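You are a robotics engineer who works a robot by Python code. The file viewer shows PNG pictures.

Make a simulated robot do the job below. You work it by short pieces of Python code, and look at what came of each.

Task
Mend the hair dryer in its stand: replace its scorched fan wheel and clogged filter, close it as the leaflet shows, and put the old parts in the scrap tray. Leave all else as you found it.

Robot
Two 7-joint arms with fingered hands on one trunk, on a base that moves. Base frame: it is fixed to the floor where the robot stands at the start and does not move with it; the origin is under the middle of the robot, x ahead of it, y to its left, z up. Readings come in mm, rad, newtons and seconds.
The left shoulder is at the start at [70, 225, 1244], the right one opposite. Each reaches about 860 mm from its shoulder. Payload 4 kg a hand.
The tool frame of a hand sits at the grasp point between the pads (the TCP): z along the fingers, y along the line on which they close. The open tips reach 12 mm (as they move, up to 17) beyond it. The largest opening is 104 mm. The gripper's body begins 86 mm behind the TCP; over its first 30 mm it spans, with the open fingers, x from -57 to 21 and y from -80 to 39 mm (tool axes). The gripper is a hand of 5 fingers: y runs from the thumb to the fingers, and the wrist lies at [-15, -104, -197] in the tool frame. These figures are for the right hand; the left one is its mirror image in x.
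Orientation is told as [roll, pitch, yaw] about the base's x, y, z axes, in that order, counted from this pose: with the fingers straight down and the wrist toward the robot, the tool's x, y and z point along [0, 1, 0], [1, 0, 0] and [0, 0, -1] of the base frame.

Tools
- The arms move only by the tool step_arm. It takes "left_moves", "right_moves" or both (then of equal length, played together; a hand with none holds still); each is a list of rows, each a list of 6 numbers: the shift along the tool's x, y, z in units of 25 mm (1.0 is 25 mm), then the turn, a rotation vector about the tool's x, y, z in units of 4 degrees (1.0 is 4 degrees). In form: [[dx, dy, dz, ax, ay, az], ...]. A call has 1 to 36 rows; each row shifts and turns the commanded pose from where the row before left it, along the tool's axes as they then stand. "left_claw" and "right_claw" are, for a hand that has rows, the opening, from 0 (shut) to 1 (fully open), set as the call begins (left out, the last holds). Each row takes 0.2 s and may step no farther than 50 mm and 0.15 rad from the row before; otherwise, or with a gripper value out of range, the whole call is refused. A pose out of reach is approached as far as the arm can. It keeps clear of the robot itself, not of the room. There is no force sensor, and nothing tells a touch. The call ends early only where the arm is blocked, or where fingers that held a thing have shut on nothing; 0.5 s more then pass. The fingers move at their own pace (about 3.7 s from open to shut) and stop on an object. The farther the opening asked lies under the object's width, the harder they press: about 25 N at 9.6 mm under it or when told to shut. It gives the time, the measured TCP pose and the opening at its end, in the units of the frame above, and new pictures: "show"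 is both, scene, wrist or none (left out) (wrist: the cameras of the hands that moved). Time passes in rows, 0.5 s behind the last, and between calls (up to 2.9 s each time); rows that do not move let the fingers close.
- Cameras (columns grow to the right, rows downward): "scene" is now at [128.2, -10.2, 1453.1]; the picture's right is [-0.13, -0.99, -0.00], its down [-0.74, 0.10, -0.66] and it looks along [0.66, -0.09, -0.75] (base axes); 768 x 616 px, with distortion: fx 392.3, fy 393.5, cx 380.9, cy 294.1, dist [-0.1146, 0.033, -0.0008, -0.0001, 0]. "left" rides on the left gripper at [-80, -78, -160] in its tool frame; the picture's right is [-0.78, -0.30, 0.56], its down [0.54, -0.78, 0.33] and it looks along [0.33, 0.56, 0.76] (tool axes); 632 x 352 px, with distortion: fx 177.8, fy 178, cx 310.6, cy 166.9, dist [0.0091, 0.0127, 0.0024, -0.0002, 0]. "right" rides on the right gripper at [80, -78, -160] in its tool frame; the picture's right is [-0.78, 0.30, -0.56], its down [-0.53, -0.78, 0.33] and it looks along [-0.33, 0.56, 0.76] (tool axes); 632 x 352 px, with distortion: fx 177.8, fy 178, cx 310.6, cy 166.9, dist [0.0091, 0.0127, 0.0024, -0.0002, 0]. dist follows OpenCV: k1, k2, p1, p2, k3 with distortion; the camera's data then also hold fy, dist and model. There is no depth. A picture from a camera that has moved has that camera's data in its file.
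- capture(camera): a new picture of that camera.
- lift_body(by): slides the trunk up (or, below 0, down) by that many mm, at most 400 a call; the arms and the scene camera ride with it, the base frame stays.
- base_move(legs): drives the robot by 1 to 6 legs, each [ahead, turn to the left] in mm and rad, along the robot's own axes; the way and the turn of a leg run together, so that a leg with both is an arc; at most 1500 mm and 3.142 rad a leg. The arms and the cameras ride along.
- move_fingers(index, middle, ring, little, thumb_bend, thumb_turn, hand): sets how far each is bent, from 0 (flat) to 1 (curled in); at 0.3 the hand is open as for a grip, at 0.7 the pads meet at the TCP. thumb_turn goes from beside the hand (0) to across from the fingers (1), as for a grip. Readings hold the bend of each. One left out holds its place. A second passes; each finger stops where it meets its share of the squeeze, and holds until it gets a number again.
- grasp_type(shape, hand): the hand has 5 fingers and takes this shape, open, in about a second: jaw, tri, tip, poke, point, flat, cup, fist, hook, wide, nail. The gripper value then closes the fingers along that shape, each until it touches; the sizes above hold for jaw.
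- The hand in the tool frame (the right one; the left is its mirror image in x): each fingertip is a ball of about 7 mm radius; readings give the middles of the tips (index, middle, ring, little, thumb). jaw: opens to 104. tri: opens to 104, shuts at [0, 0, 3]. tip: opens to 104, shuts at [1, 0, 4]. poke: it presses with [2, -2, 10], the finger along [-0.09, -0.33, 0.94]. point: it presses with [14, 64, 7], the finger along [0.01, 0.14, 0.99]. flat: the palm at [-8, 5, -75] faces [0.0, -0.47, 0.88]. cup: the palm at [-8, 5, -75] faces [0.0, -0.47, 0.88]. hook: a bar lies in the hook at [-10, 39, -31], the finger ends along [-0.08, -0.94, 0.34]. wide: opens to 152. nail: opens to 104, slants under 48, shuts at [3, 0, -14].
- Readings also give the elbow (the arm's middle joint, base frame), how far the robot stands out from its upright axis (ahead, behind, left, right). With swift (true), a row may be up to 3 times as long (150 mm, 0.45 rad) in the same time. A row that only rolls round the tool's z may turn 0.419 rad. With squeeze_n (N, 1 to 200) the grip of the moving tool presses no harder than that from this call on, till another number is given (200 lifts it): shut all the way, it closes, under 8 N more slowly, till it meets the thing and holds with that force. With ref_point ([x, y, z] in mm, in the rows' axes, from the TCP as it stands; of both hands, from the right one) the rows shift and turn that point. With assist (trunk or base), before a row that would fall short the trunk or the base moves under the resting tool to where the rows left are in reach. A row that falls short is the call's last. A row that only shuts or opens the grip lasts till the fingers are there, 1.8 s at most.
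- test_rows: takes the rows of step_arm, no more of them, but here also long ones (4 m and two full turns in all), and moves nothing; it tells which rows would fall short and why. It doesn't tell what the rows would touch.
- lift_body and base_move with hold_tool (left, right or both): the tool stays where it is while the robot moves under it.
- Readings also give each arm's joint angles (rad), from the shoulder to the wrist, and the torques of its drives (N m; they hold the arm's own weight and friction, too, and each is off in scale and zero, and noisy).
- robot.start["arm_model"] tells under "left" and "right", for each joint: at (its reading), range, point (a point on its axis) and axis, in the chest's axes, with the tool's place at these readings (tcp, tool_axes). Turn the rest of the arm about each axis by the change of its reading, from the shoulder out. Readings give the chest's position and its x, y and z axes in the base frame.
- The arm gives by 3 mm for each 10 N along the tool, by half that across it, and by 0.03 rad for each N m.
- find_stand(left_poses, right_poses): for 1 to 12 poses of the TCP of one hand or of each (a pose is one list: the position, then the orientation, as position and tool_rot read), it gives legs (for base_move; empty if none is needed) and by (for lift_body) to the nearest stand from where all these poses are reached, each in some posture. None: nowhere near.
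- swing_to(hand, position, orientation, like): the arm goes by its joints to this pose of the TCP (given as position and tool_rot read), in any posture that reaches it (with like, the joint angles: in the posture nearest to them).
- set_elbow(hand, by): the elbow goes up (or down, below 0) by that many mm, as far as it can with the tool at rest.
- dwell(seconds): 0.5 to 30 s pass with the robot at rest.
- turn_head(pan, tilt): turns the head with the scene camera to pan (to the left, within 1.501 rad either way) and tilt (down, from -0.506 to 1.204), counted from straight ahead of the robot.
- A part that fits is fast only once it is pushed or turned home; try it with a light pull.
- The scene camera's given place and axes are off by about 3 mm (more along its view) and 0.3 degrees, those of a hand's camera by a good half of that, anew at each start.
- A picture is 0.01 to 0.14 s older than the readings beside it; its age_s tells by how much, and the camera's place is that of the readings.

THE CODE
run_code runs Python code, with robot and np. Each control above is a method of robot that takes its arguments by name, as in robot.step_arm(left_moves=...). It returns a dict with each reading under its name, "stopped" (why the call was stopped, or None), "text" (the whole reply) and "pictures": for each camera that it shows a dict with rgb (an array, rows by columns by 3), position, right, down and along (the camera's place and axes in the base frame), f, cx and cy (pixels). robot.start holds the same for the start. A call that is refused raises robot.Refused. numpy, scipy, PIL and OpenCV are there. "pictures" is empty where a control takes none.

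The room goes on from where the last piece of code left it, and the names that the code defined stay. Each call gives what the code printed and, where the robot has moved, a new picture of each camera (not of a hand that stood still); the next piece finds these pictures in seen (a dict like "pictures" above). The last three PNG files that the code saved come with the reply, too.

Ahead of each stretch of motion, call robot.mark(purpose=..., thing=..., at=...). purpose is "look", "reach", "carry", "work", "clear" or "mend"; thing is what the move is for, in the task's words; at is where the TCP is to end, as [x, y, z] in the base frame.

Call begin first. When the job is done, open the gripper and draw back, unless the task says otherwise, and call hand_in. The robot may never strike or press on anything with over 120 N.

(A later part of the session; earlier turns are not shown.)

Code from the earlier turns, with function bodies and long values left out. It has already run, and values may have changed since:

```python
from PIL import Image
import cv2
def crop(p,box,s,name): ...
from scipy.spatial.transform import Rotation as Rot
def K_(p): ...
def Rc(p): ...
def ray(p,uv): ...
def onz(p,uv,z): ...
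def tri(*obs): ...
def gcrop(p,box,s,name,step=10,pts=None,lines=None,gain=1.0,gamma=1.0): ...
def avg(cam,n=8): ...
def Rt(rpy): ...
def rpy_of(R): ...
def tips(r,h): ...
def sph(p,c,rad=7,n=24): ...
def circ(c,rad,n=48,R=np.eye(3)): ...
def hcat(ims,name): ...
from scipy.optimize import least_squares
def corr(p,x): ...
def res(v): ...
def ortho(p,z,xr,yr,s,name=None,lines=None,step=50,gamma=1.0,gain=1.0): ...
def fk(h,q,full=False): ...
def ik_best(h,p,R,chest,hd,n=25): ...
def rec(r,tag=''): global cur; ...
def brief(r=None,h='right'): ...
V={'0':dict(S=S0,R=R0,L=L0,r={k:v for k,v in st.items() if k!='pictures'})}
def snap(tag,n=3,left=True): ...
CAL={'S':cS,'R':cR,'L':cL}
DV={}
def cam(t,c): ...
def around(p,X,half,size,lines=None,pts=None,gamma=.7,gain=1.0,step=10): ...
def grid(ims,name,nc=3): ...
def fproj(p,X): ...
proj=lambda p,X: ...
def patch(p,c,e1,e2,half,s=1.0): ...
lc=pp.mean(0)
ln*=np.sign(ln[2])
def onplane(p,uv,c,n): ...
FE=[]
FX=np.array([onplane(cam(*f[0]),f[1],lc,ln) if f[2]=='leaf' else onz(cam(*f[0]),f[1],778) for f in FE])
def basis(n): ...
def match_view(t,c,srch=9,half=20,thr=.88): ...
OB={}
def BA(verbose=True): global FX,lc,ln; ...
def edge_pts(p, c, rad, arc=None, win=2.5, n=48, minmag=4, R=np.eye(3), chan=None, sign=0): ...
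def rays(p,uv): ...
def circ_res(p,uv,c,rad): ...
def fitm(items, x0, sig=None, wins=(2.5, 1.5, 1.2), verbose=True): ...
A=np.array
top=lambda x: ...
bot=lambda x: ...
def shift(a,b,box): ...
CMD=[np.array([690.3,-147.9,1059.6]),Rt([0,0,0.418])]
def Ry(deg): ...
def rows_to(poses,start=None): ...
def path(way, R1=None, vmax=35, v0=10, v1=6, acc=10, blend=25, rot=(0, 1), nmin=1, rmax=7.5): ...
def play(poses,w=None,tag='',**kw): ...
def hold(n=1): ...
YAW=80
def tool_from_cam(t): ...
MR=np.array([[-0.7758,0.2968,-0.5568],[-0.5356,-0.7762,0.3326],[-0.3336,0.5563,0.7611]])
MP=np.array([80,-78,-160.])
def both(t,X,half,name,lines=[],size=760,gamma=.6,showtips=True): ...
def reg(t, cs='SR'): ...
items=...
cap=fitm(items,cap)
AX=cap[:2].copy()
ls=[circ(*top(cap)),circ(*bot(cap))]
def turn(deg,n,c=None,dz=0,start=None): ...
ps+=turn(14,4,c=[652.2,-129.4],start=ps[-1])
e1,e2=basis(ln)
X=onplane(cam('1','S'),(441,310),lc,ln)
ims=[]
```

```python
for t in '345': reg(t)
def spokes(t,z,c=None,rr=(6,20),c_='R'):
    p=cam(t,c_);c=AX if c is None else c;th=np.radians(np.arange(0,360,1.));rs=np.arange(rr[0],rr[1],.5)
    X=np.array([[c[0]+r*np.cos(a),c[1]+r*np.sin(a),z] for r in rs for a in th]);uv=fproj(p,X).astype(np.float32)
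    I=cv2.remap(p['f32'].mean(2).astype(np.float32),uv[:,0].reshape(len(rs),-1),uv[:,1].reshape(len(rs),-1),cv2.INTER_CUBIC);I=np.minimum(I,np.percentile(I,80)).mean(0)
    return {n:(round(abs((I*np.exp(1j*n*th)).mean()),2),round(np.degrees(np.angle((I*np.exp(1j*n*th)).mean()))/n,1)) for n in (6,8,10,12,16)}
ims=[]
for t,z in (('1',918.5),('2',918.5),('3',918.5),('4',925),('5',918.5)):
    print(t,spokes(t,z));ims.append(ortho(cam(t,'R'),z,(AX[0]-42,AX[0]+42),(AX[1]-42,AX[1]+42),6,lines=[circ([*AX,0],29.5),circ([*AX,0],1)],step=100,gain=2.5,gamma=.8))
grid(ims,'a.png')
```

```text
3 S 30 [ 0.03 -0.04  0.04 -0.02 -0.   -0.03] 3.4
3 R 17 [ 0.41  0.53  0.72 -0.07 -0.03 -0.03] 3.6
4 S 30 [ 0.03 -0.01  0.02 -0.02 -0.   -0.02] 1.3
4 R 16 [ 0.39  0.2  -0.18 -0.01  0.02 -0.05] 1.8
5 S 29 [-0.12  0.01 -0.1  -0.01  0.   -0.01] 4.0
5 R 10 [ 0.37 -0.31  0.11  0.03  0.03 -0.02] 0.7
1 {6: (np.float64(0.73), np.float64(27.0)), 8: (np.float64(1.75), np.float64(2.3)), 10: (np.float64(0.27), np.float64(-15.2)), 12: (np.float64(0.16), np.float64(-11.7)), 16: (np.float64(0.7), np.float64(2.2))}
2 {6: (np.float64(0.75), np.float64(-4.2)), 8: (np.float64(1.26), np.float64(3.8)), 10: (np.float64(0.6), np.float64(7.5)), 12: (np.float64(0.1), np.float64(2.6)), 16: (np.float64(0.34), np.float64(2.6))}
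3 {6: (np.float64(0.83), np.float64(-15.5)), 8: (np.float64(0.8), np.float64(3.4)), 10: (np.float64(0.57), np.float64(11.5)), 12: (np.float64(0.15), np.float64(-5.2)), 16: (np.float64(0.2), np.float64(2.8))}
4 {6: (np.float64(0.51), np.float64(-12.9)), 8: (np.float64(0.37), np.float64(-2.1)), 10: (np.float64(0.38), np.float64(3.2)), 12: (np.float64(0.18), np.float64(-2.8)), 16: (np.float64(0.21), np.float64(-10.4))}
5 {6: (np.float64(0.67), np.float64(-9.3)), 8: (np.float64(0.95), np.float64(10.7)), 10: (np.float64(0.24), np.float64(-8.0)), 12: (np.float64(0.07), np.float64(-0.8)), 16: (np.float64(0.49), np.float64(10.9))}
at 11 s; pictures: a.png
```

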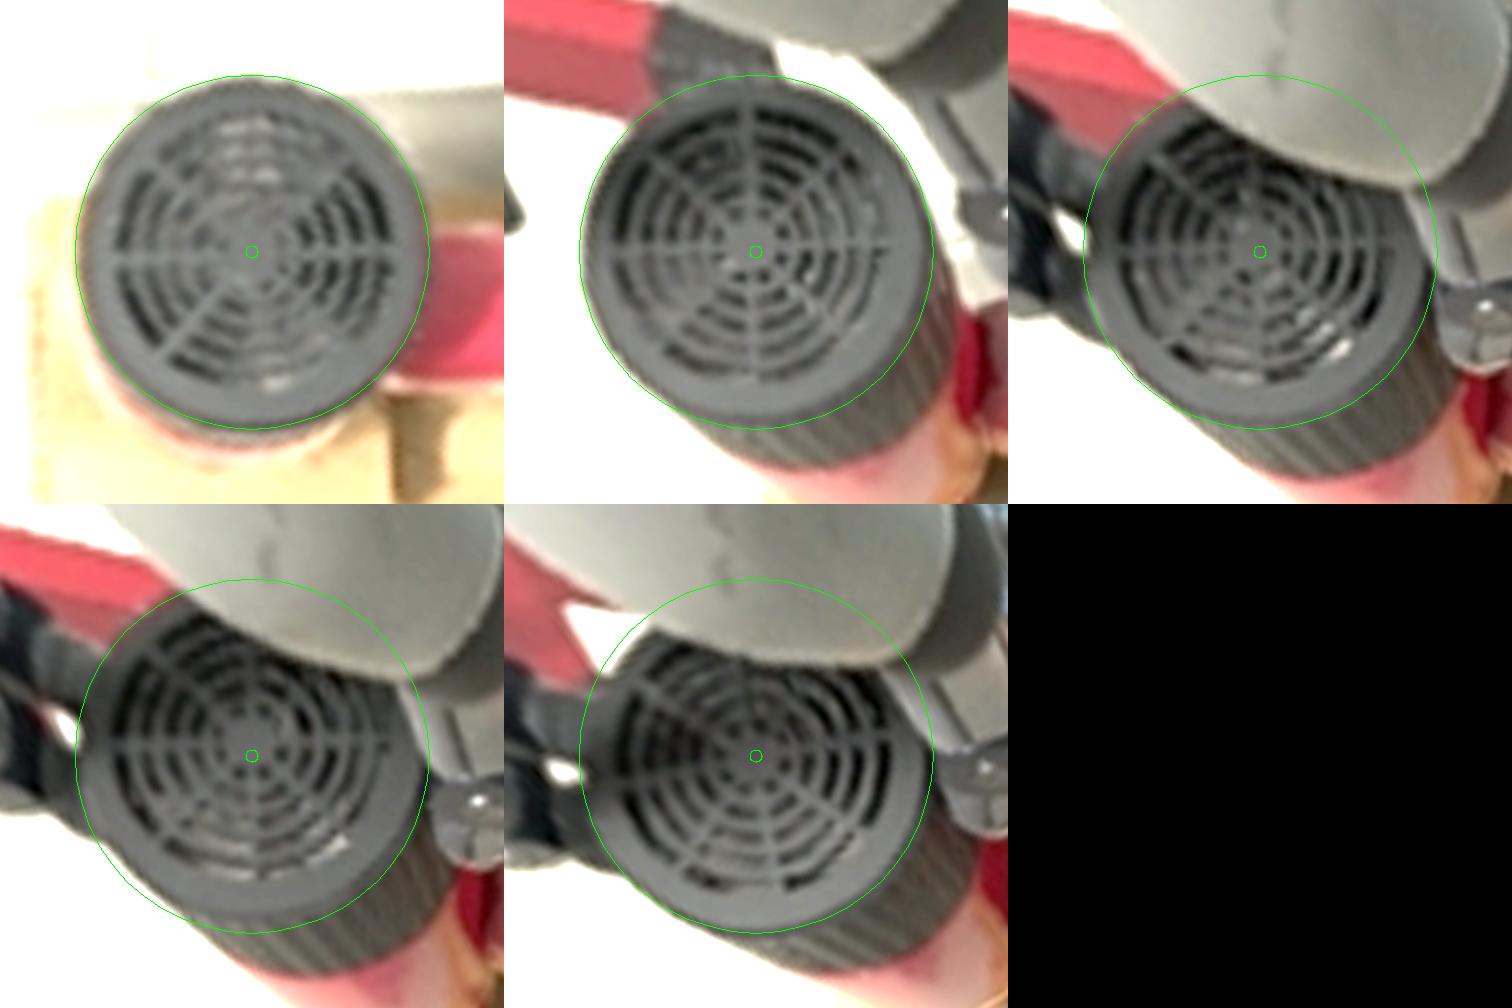

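```python
print(robot.test_rows(right_moves=rows_to(turn(100,14)))['text'])
play(turn(30,6,c=[652.2,-129.4]))
snap('6',left=False);reg('6')
def capview(t,z=919.5): return ortho(cam(t,'R'),z,(AX[0]-42,AX[0]+42),(AX[1]-42,AX[1]+42),6,lines=[circ([*AX,0],29.5),circ([*AX,0],1)],step=100,gain=2.5,gamma=.8)
print(spokes('6',919.5))
both('6',[*AX,890],85,'a.png',ls);grid([capview(t) for t in '356'],'b.png')
```

```text
right hand would fall short: row 13 (row 13: joint 1, 2 at its end (1 is at the shoulder); short by 2.0 mm and 0.122 rad; another posture of the arm reaches the last pose; with assist the robot looks for a place from which the rows are in reach)
right fingertips at the last pose, as now bent (base frame): [[620.0, -147.0, 905.0], [618.0, -130.0, 905.0], [648.0, -106.0, 975.0], [646.0, -95.0, 979.0], [685.0, -126.0, 906.0]]
t 12.7 stopped None pos [652.5, -130.0, 910.3] rot [0.003, -0.003, 2.159] w 48.5 tri
 tips [[8.6, 32.4, 4.0], [-8.2, 32.0, 3.7], [-24.9, -3.9, -66.2], [-36.8, -5.6, -69.7], [-1.1, -35.1, 3.1]] bend [0.5, 0.51, 1.0, 1.0, 0.52, 1.0]
 q [-1.031, 2.377, 0.068, 1.515, 0.051, 0.941, 0.806] tau [13.97, 6.21, 3.5, -3.17, 0.38, 0.34, 0.04] elbow [540.0, -275.3, 1349.3] chest [98.7, 20.2, 1244.1]
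 rows 6 cmd [ 651.64 -129.13  909.  ] meas-cmd [ 0.86 -0.87  1.3 ] [ 0.05  0.24 -0.3 ]
6 S 29 [ 0.11  0.06  0.2  -0.01 -0.01 -0.01] 1.9
6 R few 1
{6: (np.float64(0.39), np.float64(-5.1)), 8: (np.float64(0.43), np.float64(-2.7)), 10: (np.float64(0.32), np.float64(2.7)), 12: (np.float64(0.27), np.float64(0.2)), 16: (np.float64(0.14), np.float64(-3.9))}
at 13 s; pictures: scene, right, a.png, b.png
```

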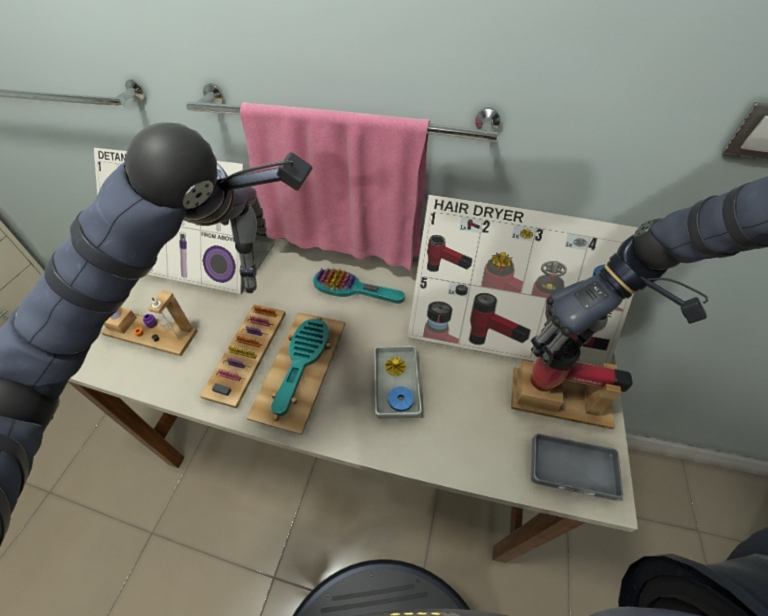

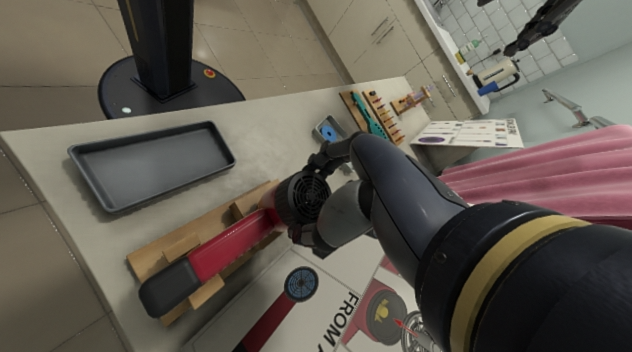

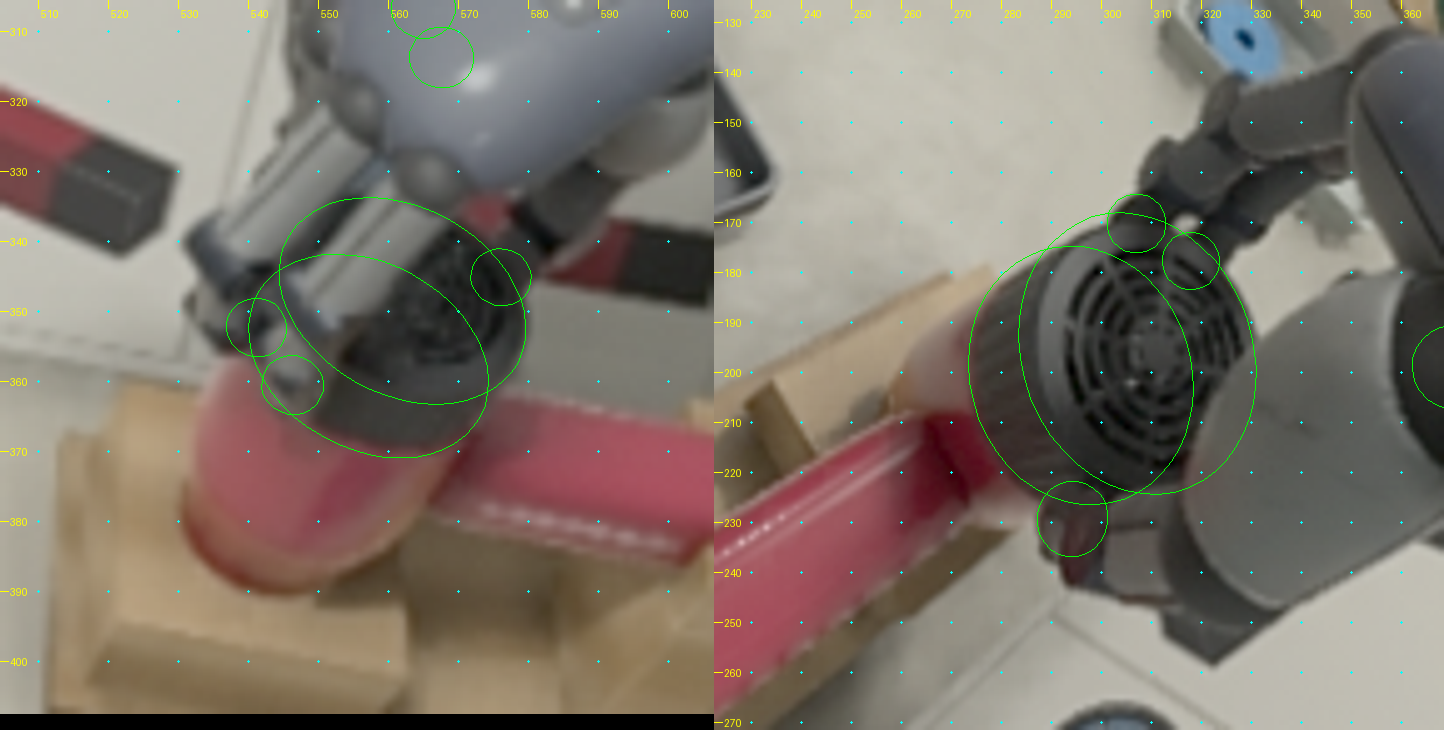

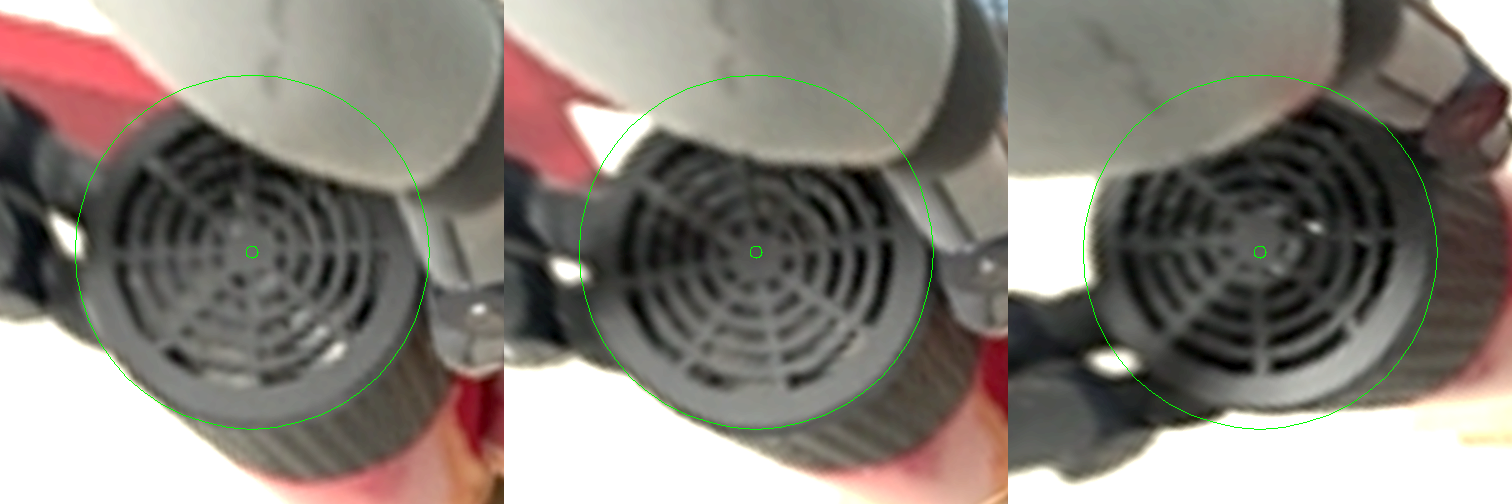

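```python
robot.mark(purpose='work',thing='cap of the hair dryer',at=[651,-129,918])
play(path([CMD[0]+[-0.7,0,9]],vmax=3.5))
snap('7',left=False);reg('7')
both('7',[*AX,890],85,'a.png',ls)
hcat([gcrop(V[t]['S'],(505,320,645,435),5,None,gamma=.7) for t in '67'],'b.png')
```

```text
t 13.8 stopped None pos [651.2, -129.8, 918.8] rot [0.005, -0.005, 2.159] w 49.2 tri
 tips [[8.6, 32.4, 4.0], [-8.2, 32.0, 3.7], [-24.9, -3.9, -66.2], [-36.8, -5.6, -69.7], [-0.2, -35.5, 2.3]] bend [0.5, 0.51, 1.0, 1.0, 0.52, 1.0]
 q [-1.002, 2.379, 0.056, 1.527, 0.047, 0.949, 0.817] tau [15.03, 6.15, 4.29, -3.09, 0.64, 0.73, 0.08] elbow [539.5, -279.9, 1357.3] chest [99.1, 19.7, 1244.1]
 rows 3 cmd [ 650.94 -129.13  918.  ] meas-cmd [ 0.26 -0.67  0.8 ] [ 0.08  0.4  -0.3 ]
7 S 28 [ 0.12  0.05  0.15 -0.   -0.01 -0.  ] 2.5
7 R few 1
at 14 s; pictures: scene, right, a.png, b.png
```

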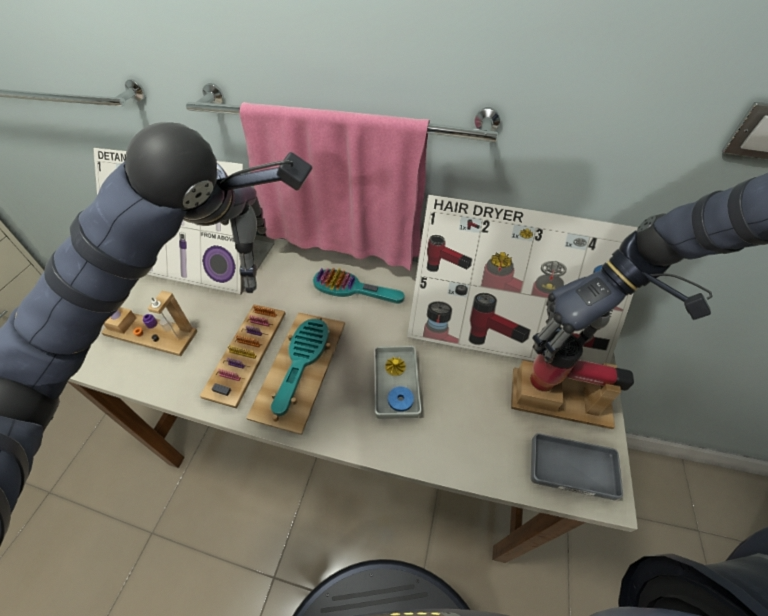

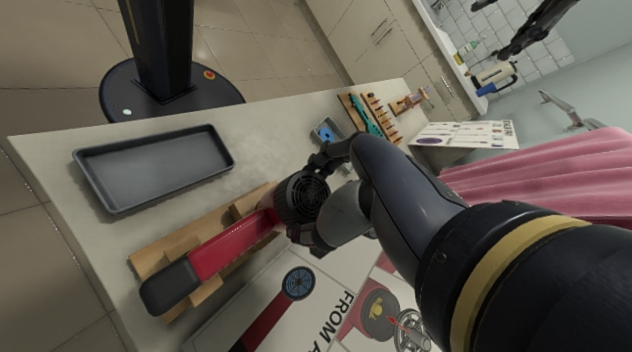

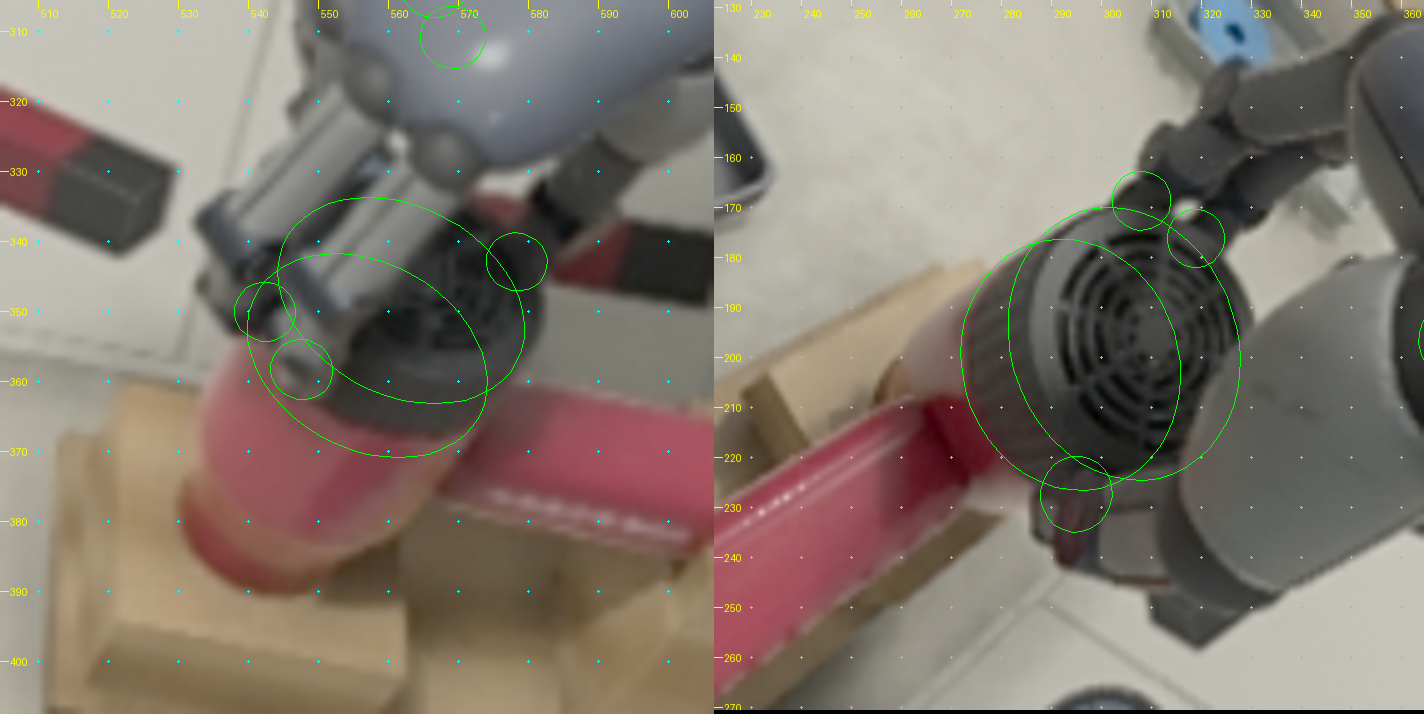

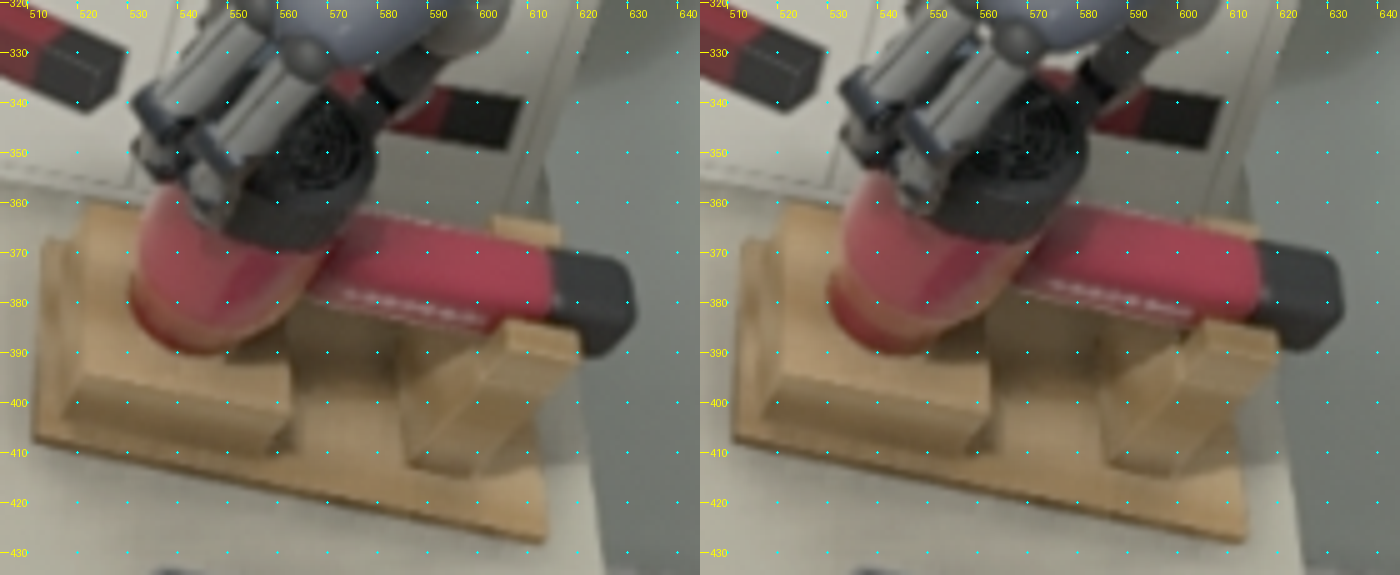

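```python
robot.mark(purpose='work',thing='cap of the hair dryer',at=[651,-129,910])
ps=path([CMD[0]+[-.5,0,-8]],vmax=4);ps+=turn(24,4,c=[650.8,-129.5],start=ps[-1])
play(ps)
snap('8',left=False);reg('8','S')
if cur['right_fingertips'][4][0]<1.8 and cur['right_joint torques'][6]>-0.07:
    play(turn(27,5,c=[650.8,-129.5]))
snap('9',left=False);reg('9','S')
both('9',[*AX,890],85,'a.png',ls)
hcat([gcrop(V[t]['S'],(505,320,645,435),4,None,gamma=.7) for t in '389'],'b.png')
grid([capview(t) for t in '689'],'c.png')
```

```text
t 15.6 stopped None pos [652.7, -128.4, 911.5] rot [0.001, 0.001, 2.586] w 49.2 tri
 tips [[8.5, 34.3, 4.9], [-8.2, 32.0, 3.7], [-24.9, -3.9, -66.2], [-36.8, -5.6, -69.7], [1.3, -34.9, 2.6]] bend [0.5, 0.51, 1.0, 1.0, 0.52, 0.99]
 q [-1.115, 2.431, 0.185, 1.414, -0.168, 1.143, 0.648] tau [15.12, 5.17, 3.24, -2.82, 0.18, 0.6, 0.11] elbow [552.6, -256.8, 1337.2] chest [99.0, 20.0, 1243.6]
 rows 7 cmd [ 650.32 -129.31  910.  ] meas-cmd [2.38 0.91 1.5 ] [-0.08 -0.02  0.17]
8 S 28 [-0.07 -0.    0.05 -0.01 -0.01 -0.01] 0.7
t 17.0 stopped None pos [652.2, -128.7, 911.8] rot [0.001, -0.002, 3.053] w 49.2 tri
 tips [[8.5, 34.3, 4.9], [-8.2, 32.0, 3.7], [-24.9, -3.9, -66.2], [-36.8, -5.6, -69.7], [1.3, -34.9, 2.6]] bend [0.5, 0.51, 1.0, 1.0, 0.52, 1.0]
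 q [-1.159, 2.56, 0.195, 1.365, -0.311, 1.274, 0.374] tau [15.38, 3.86, 2.39, -3.28, -0.12, 0.89, 0.02] elbow [565.6, -210.8, 1334.5] chest [98.8, 20.2, 1243.4]
 rows 5 cmd [ 650.29 -129.54  910.  ] meas-cmd [1.91 0.84 1.8 ] [-0.05  0.12 -0.08]
9 S 25 [-0.25 -0.04 -0.19 -0.02  0.01 -0.02] 2.8
at 17 s; pictures: scene, right, a.png, b.png, c.png
```

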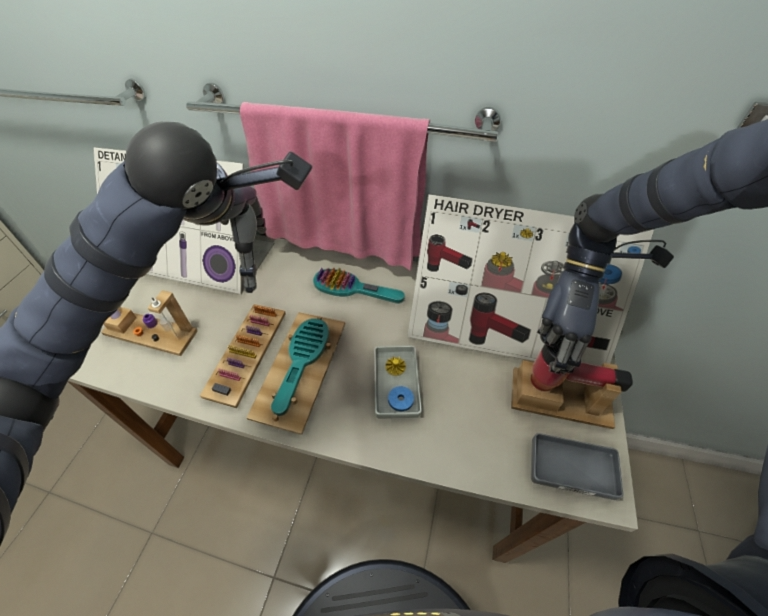

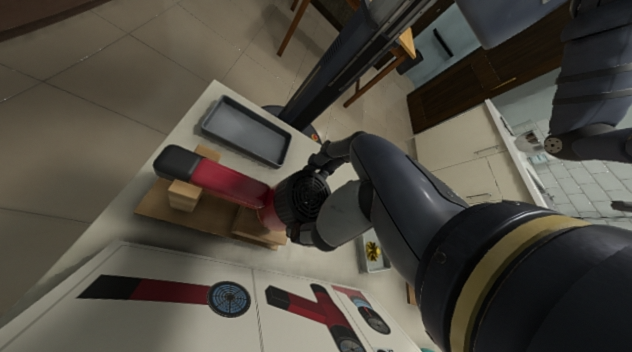

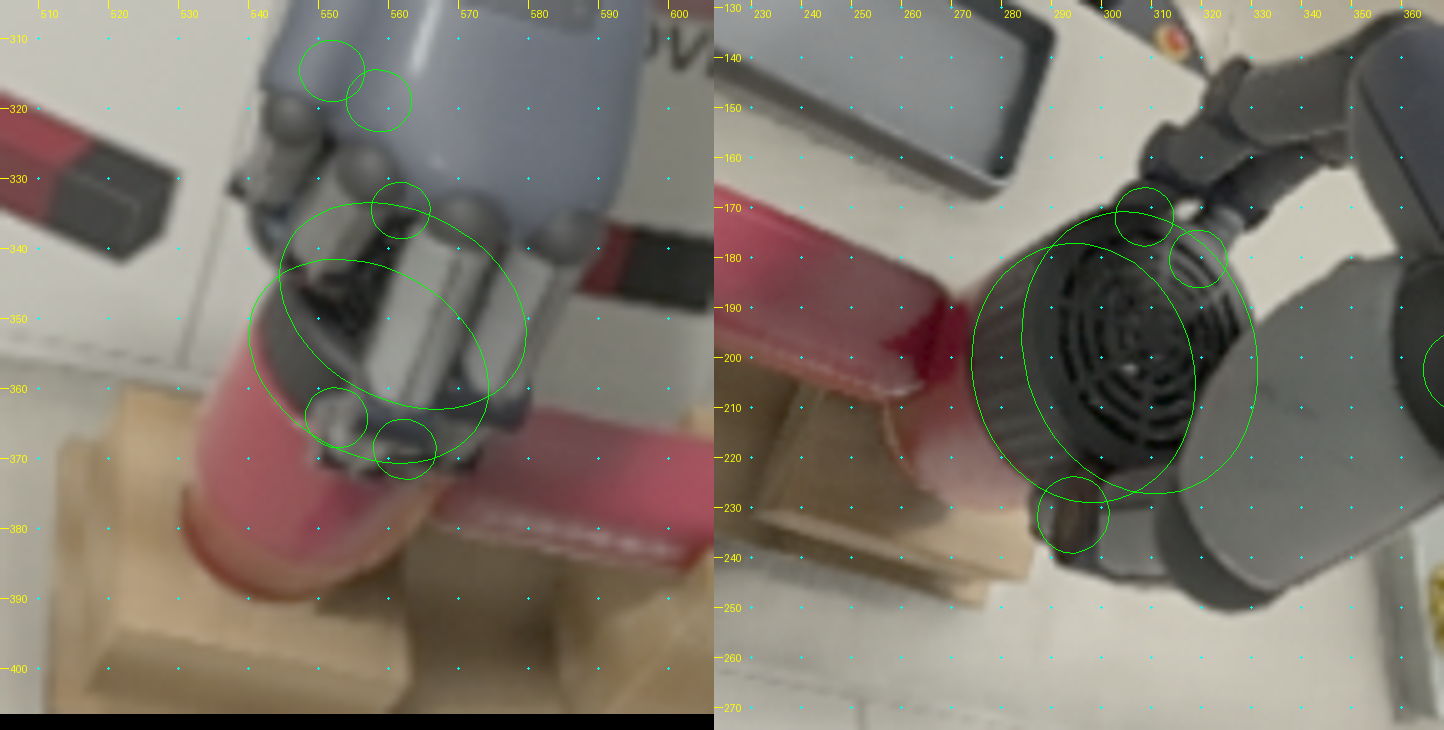

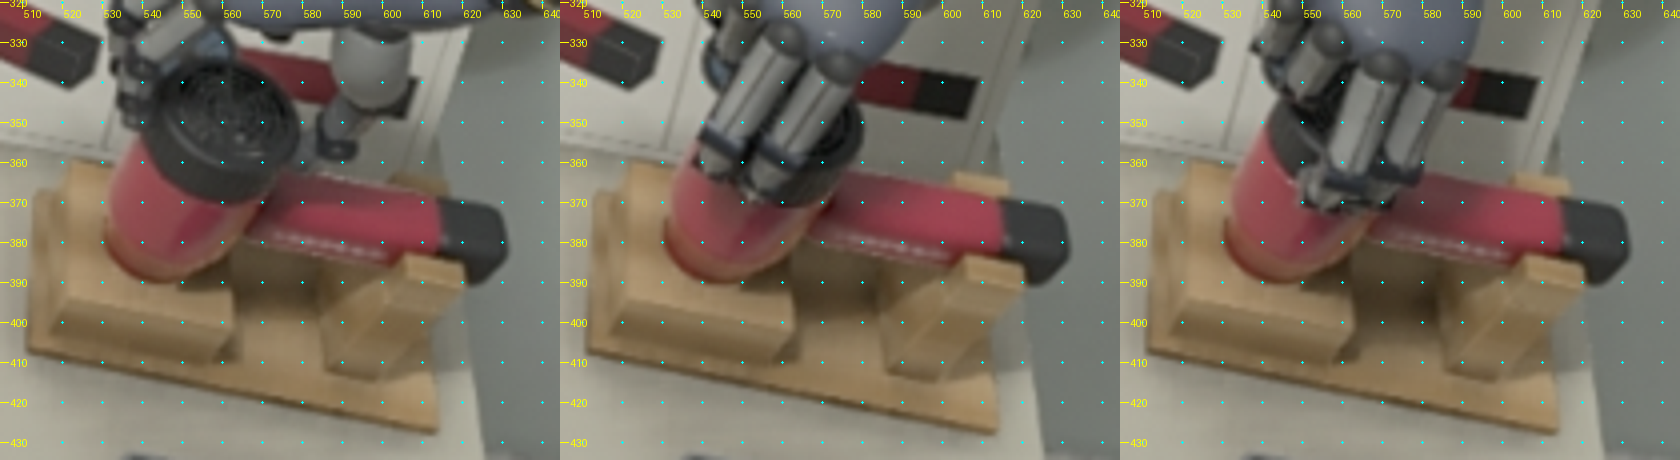

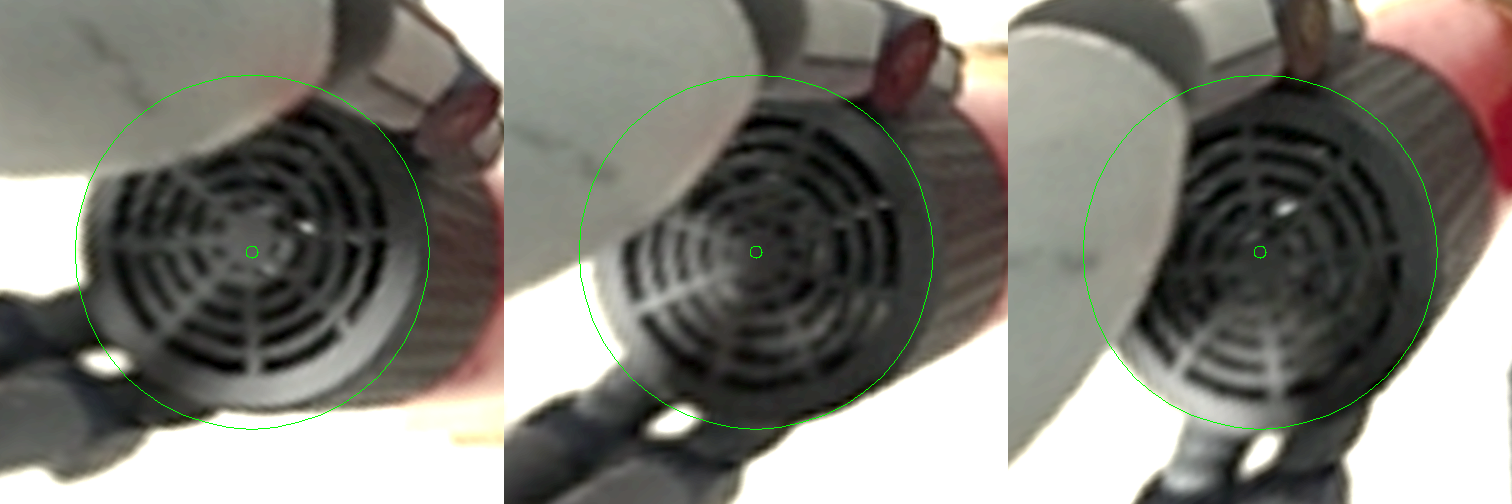

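```python
ps=path([CMD[0]+[0,0,6]],vmax=3)
print(robot.test_rows(right_moves=rows_to(ps+[(CMD[0]+[0,0,35],CMD[1])]))['text'])
robot.mark(purpose='work',thing='cap of the hair dryer',at=[651,-129,918])
play(ps)
snap('10',left=False);reg('10','S')
both('10',[*AX,890],85,'a.png',ls)
hcat([gcrop(V[t]['S'],(505,320,645,435),5,None,gamma=.7) for t in ('9','10')],'b.png')
print(shift(V['3']['S'],V['9']['S'],(608,366,636,384)),shift(V['3']['S'],V['10']['S'],(608,366,636,384)))
```

```text
every row is in reach
right fingertips at the last pose, as now bent (base frame): [[617.0, -136.0, 941.0], [619.0, -118.0, 941.0], [656.0, -105.0, 1011.0], [658.0, -94.0, 1015.0], [685.0, -134.0, 942.0]]
t 17.8 stopped None pos [651.7, -131.1, 915.9] rot [0.001, -0.003, 3.053] w 49.2 tri
 tips [[8.5, 34.3, 4.9], [-8.2, 32.0, 3.7], [-24.9, -3.9, -66.2], [-36.8, -5.6, -69.7], [1.3, -34.9, 2.6]] bend [0.5, 0.51, 1.0, 1.0, 0.52, 0.99]
 q [-1.159, 2.522, 0.25, 1.37, -0.37, 1.295, 0.417] tau [16.9, 4.65, 3.67, -2.89, 0.57, 0.98, 0.05] elbow [565.0, -220.9, 1334.4] chest [98.1, 20.9, 1244.0]
 rows 2 cmd [ 650.29 -129.54  916.  ] meas-cmd [ 1.41 -1.56 -0.1 ] [-0.04  0.18 -0.08]
10 S 26 [-0.14  0.02 -0.21 -0.01  0.02  0.  ] 1.6
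(0.936, array([0.77, 0.55])) (0.942, array([1.29, 0.37]))
at 18 s; pictures: scene, right, a.png, b.png
```

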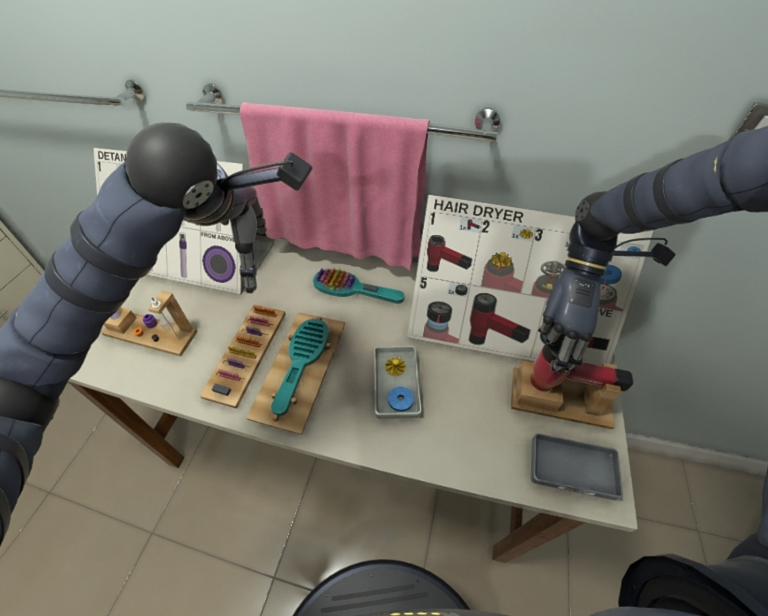

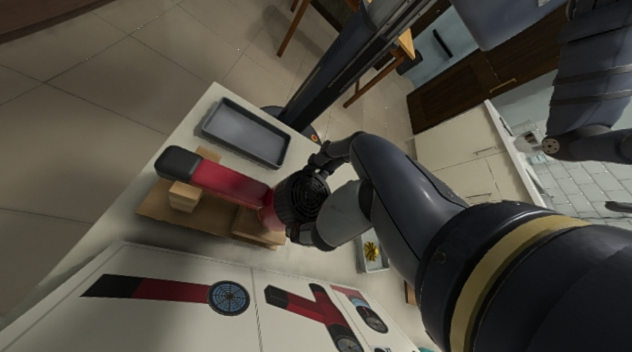

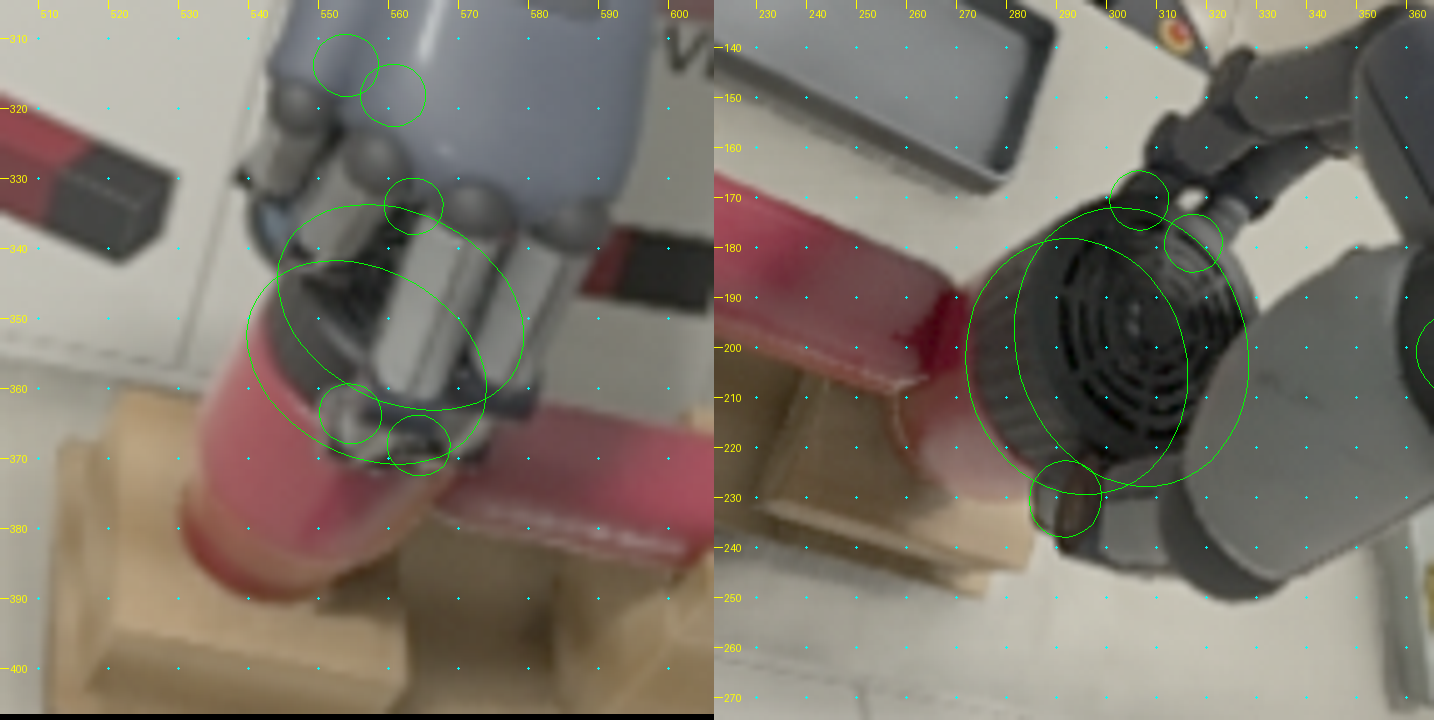

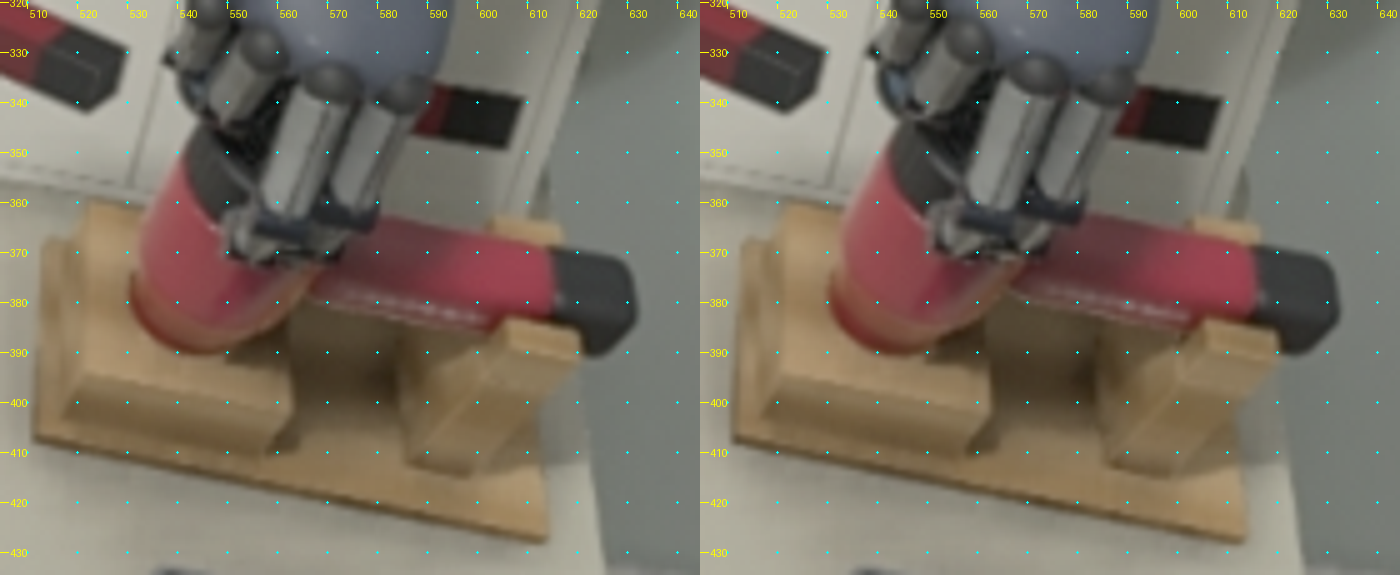

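```python
def grille_center(p,c0,z):
    # centre that makes the ring pattern sharpest
    th=np.radians(np.arange(0,360,4.));rs=np.arange(3,23,.4);G=p['f32'].mean(2).astype(np.float32);G=np.minimum(G,45);G=G-cv2.GaussianBlur(G,(0,0),2.0)
    U=np.stack([np.outer(rs,np.cos(th)),np.outer(rs,np.sin(th)),np.zeros((len(rs),len(th)))],-1).reshape(-1,3)
    def sc(c):
        uv=fproj(p,U+[c[0],c[1],z]).astype(np.float32);I=cv2.remap(G,uv[:,0].reshape(len(rs),-1),uv[:,1].reshape(len(rs),-1),cv2.INTER_CUBIC);return -I.mean(1).var()
    best=min(((sc(c0+[a,b]),a,b) for a in np.arange(-4,4.1,.5) for b in np.arange(-4,4.1,.5)));c=c0+best[1:]
    best=min(((sc(c+[a,b]),a,b) for a in np.arange(-.5,.51,.1) for b in np.arange(-.5,.51,.1)));return c+best[1:]
for t in ('3','4','5','6','7','8','9','10'):
    p=cam(t,'R');z=V[t]['r']['right_position'][2]+10.5;c=grille_center(p,AX,z)
    x=fitm([(p,lambda x:(A([c[0],c[1],x[0]]),29.5),(-60,25),[1,-1,0])],[z-26],verbose=False)
    print(t,round(np.degrees(V[t]['r']['right_tool_rot'][2])),c,z,'top to red',z-x[0])
for t in '012':
    for z in (918,920,922): print(t,z,grille_center(cam(t,'R'),AX,z))
```

```text
3 80 [ 652.09 -129.92] 919.6 top to red 26.948723600704056
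4 80 [ 653.29 -130.62] 926.3 top to red 27.48382050686348
5 94 [ 650.39 -130.92] 920.5 top to red 26.35829932771742
6 124 [ 653.89 -130.62] 920.8 top to red 27.69270862577241
7 124 [ 652.79 -133.72] 929.3 top to red 26.788550717126554
8 148 [ 651.89 -132.82] 922.0 top to red 26.967644407498483
9 175 [ 651.19 -132.22] 922.3 top to red 27.36788337151006
10 175 [ 650.79 -132.42] 926.4 top to red 26.489796933094
0 918 [ 652.99 -129.32]
0 920 [ 651.39 -130.52]
0 922 [ 649.69 -131.82]
1 918 [ 651.59 -130.52]
1 920 [ 651.09 -130.42]
1 922 [ 650.69 -130.22]
2 918 [ 652.89 -129.12]
2 920 [ 651.89 -129.82]
2 922 [ 650.89 -130.52]
at 18 s; pictures: none, as the robot has not moved
```

```python
def yaw_now(): return np.degrees(rpy_of(CMD[1])[2])
def spin(deg,rate=14,dz=0,start=None):
    p,R=start or CMD;n=int(np.ceil(abs(deg)/rate*1.25));out=[]
    for k in range(1,n+1):
        u=k/n;u=.5*u+.5*u*u*(3-2*u);out.append((p+[0,0,dz*u],Rot.from_euler('z',deg*u,degrees=True).as_matrix()@R))
    return out
ps=path([[651.2,-129.6,909]],vmax=4);back=spin(-190,18,start=ps[-1]);fw=spin(180,8,start=back[-1])
tx=robot.test_rows(right_moves=rows_to(ps+back+fw[::2]))['text'];print(tx)
assert tx.startswith('every')
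robot.mark(purpose='work',thing='cap of the hair dryer',at=[651,-130,909])
play(ps)
robot.mark(purpose='reach',thing='cap of the hair dryer',at=[651,-130,909])
play(hold(1)+spin(-190,18),w=76)
snap('11',left=False);reg('11')
both('11',[*AX,900],70,'a.png',ls);grid([capview(t,920) for t in ('2','11')],'b.png')
print(grille_center(cam('11','R'),AX,920),spokes('11',920))
```

```text
every row is in reach
right fingertips at the last pose, as now bent (base frame): [[617.0, -130.0, 905.0], [623.0, -113.0, 905.0], [662.0, -107.0, 975.0], [666.0, -96.0, 979.0], [685.0, -140.0, 906.0]]
t 18.5 stopped None pos [651.6, -129.1, 912.0] rot [0.001, -0.003, 3.053] w 49.2 tri
 tips [[8.5, 34.3, 4.9], [-8.2, 32.0, 3.7], [-24.9, -3.9, -66.2], [-36.8, -5.6, -69.7], [1.3, -34.9, 2.6]] bend [0.5, 0.51, 1.0, 1.0, 0.52, 0.99]
 q [-1.162, 2.56, 0.197, 1.358, -0.311, 1.279, 0.374] tau [15.25, 3.45, 2.31, -3.25, 0.01, 0.61, 0.01] elbow [566.6, -212.4, 1336.4] chest [97.7, 20.7, 1245.5]
 rows 2 cmd [ 651.2 -129.6  909. ] meas-cmd [0.4 0.5 3. ] [-0.04  0.18 -0.08]
t 22.8 stopped None pos [650.2, -129.2, 911.2] rot [0.001, 0.002, -0.268] w 77.6 tri
 tips [[8.9, 45.4, 3.5], [-9.4, 45.5, 4.0], [-24.9, -7.6, -55.8], [-36.8, -7.8, -61.7], [-0.5, -46.2, 3.1]] bend [0.41, 0.41, 0.95, 0.96, 0.4, 0.99]
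 q [-1.007, 2.168, 0.332, 2.201, 0.644, -1.082, 2.248] tau [9.68, 5.88, 4.65, -0.3, -0.51, -0.53, -0.03] elbow [517.9, -330.8, 1330.6] chest [97.4, 21.4, 1242.3]
 rows 15 cmd [ 651.2 -129.6  909. ] meas-cmd [-1.   0.4  2.2] [ 0.09  0.1  -0.36]
11 S 30 [-0.07 -0.02 -0.   -0.01 -0.01 -0.01] 0.9
11 R 13 [-0.61 -0.92 -0.3   0.08  0.03  0.02] 5.4
[ 653.69 -128.72] {6: (np.float64(0.21), np.float64(22.8)), 8: (np.float64(0.46), np.float64(6.1)), 10: (np.float64(0.5), np.float64(-6.5)), 12: (np.float64(0.06), np.float64(2.5)), 16: (np.float64(0.04), np.float64(-5.8))}
at 23 s; pictures: scene, right, a.png, b.png
```

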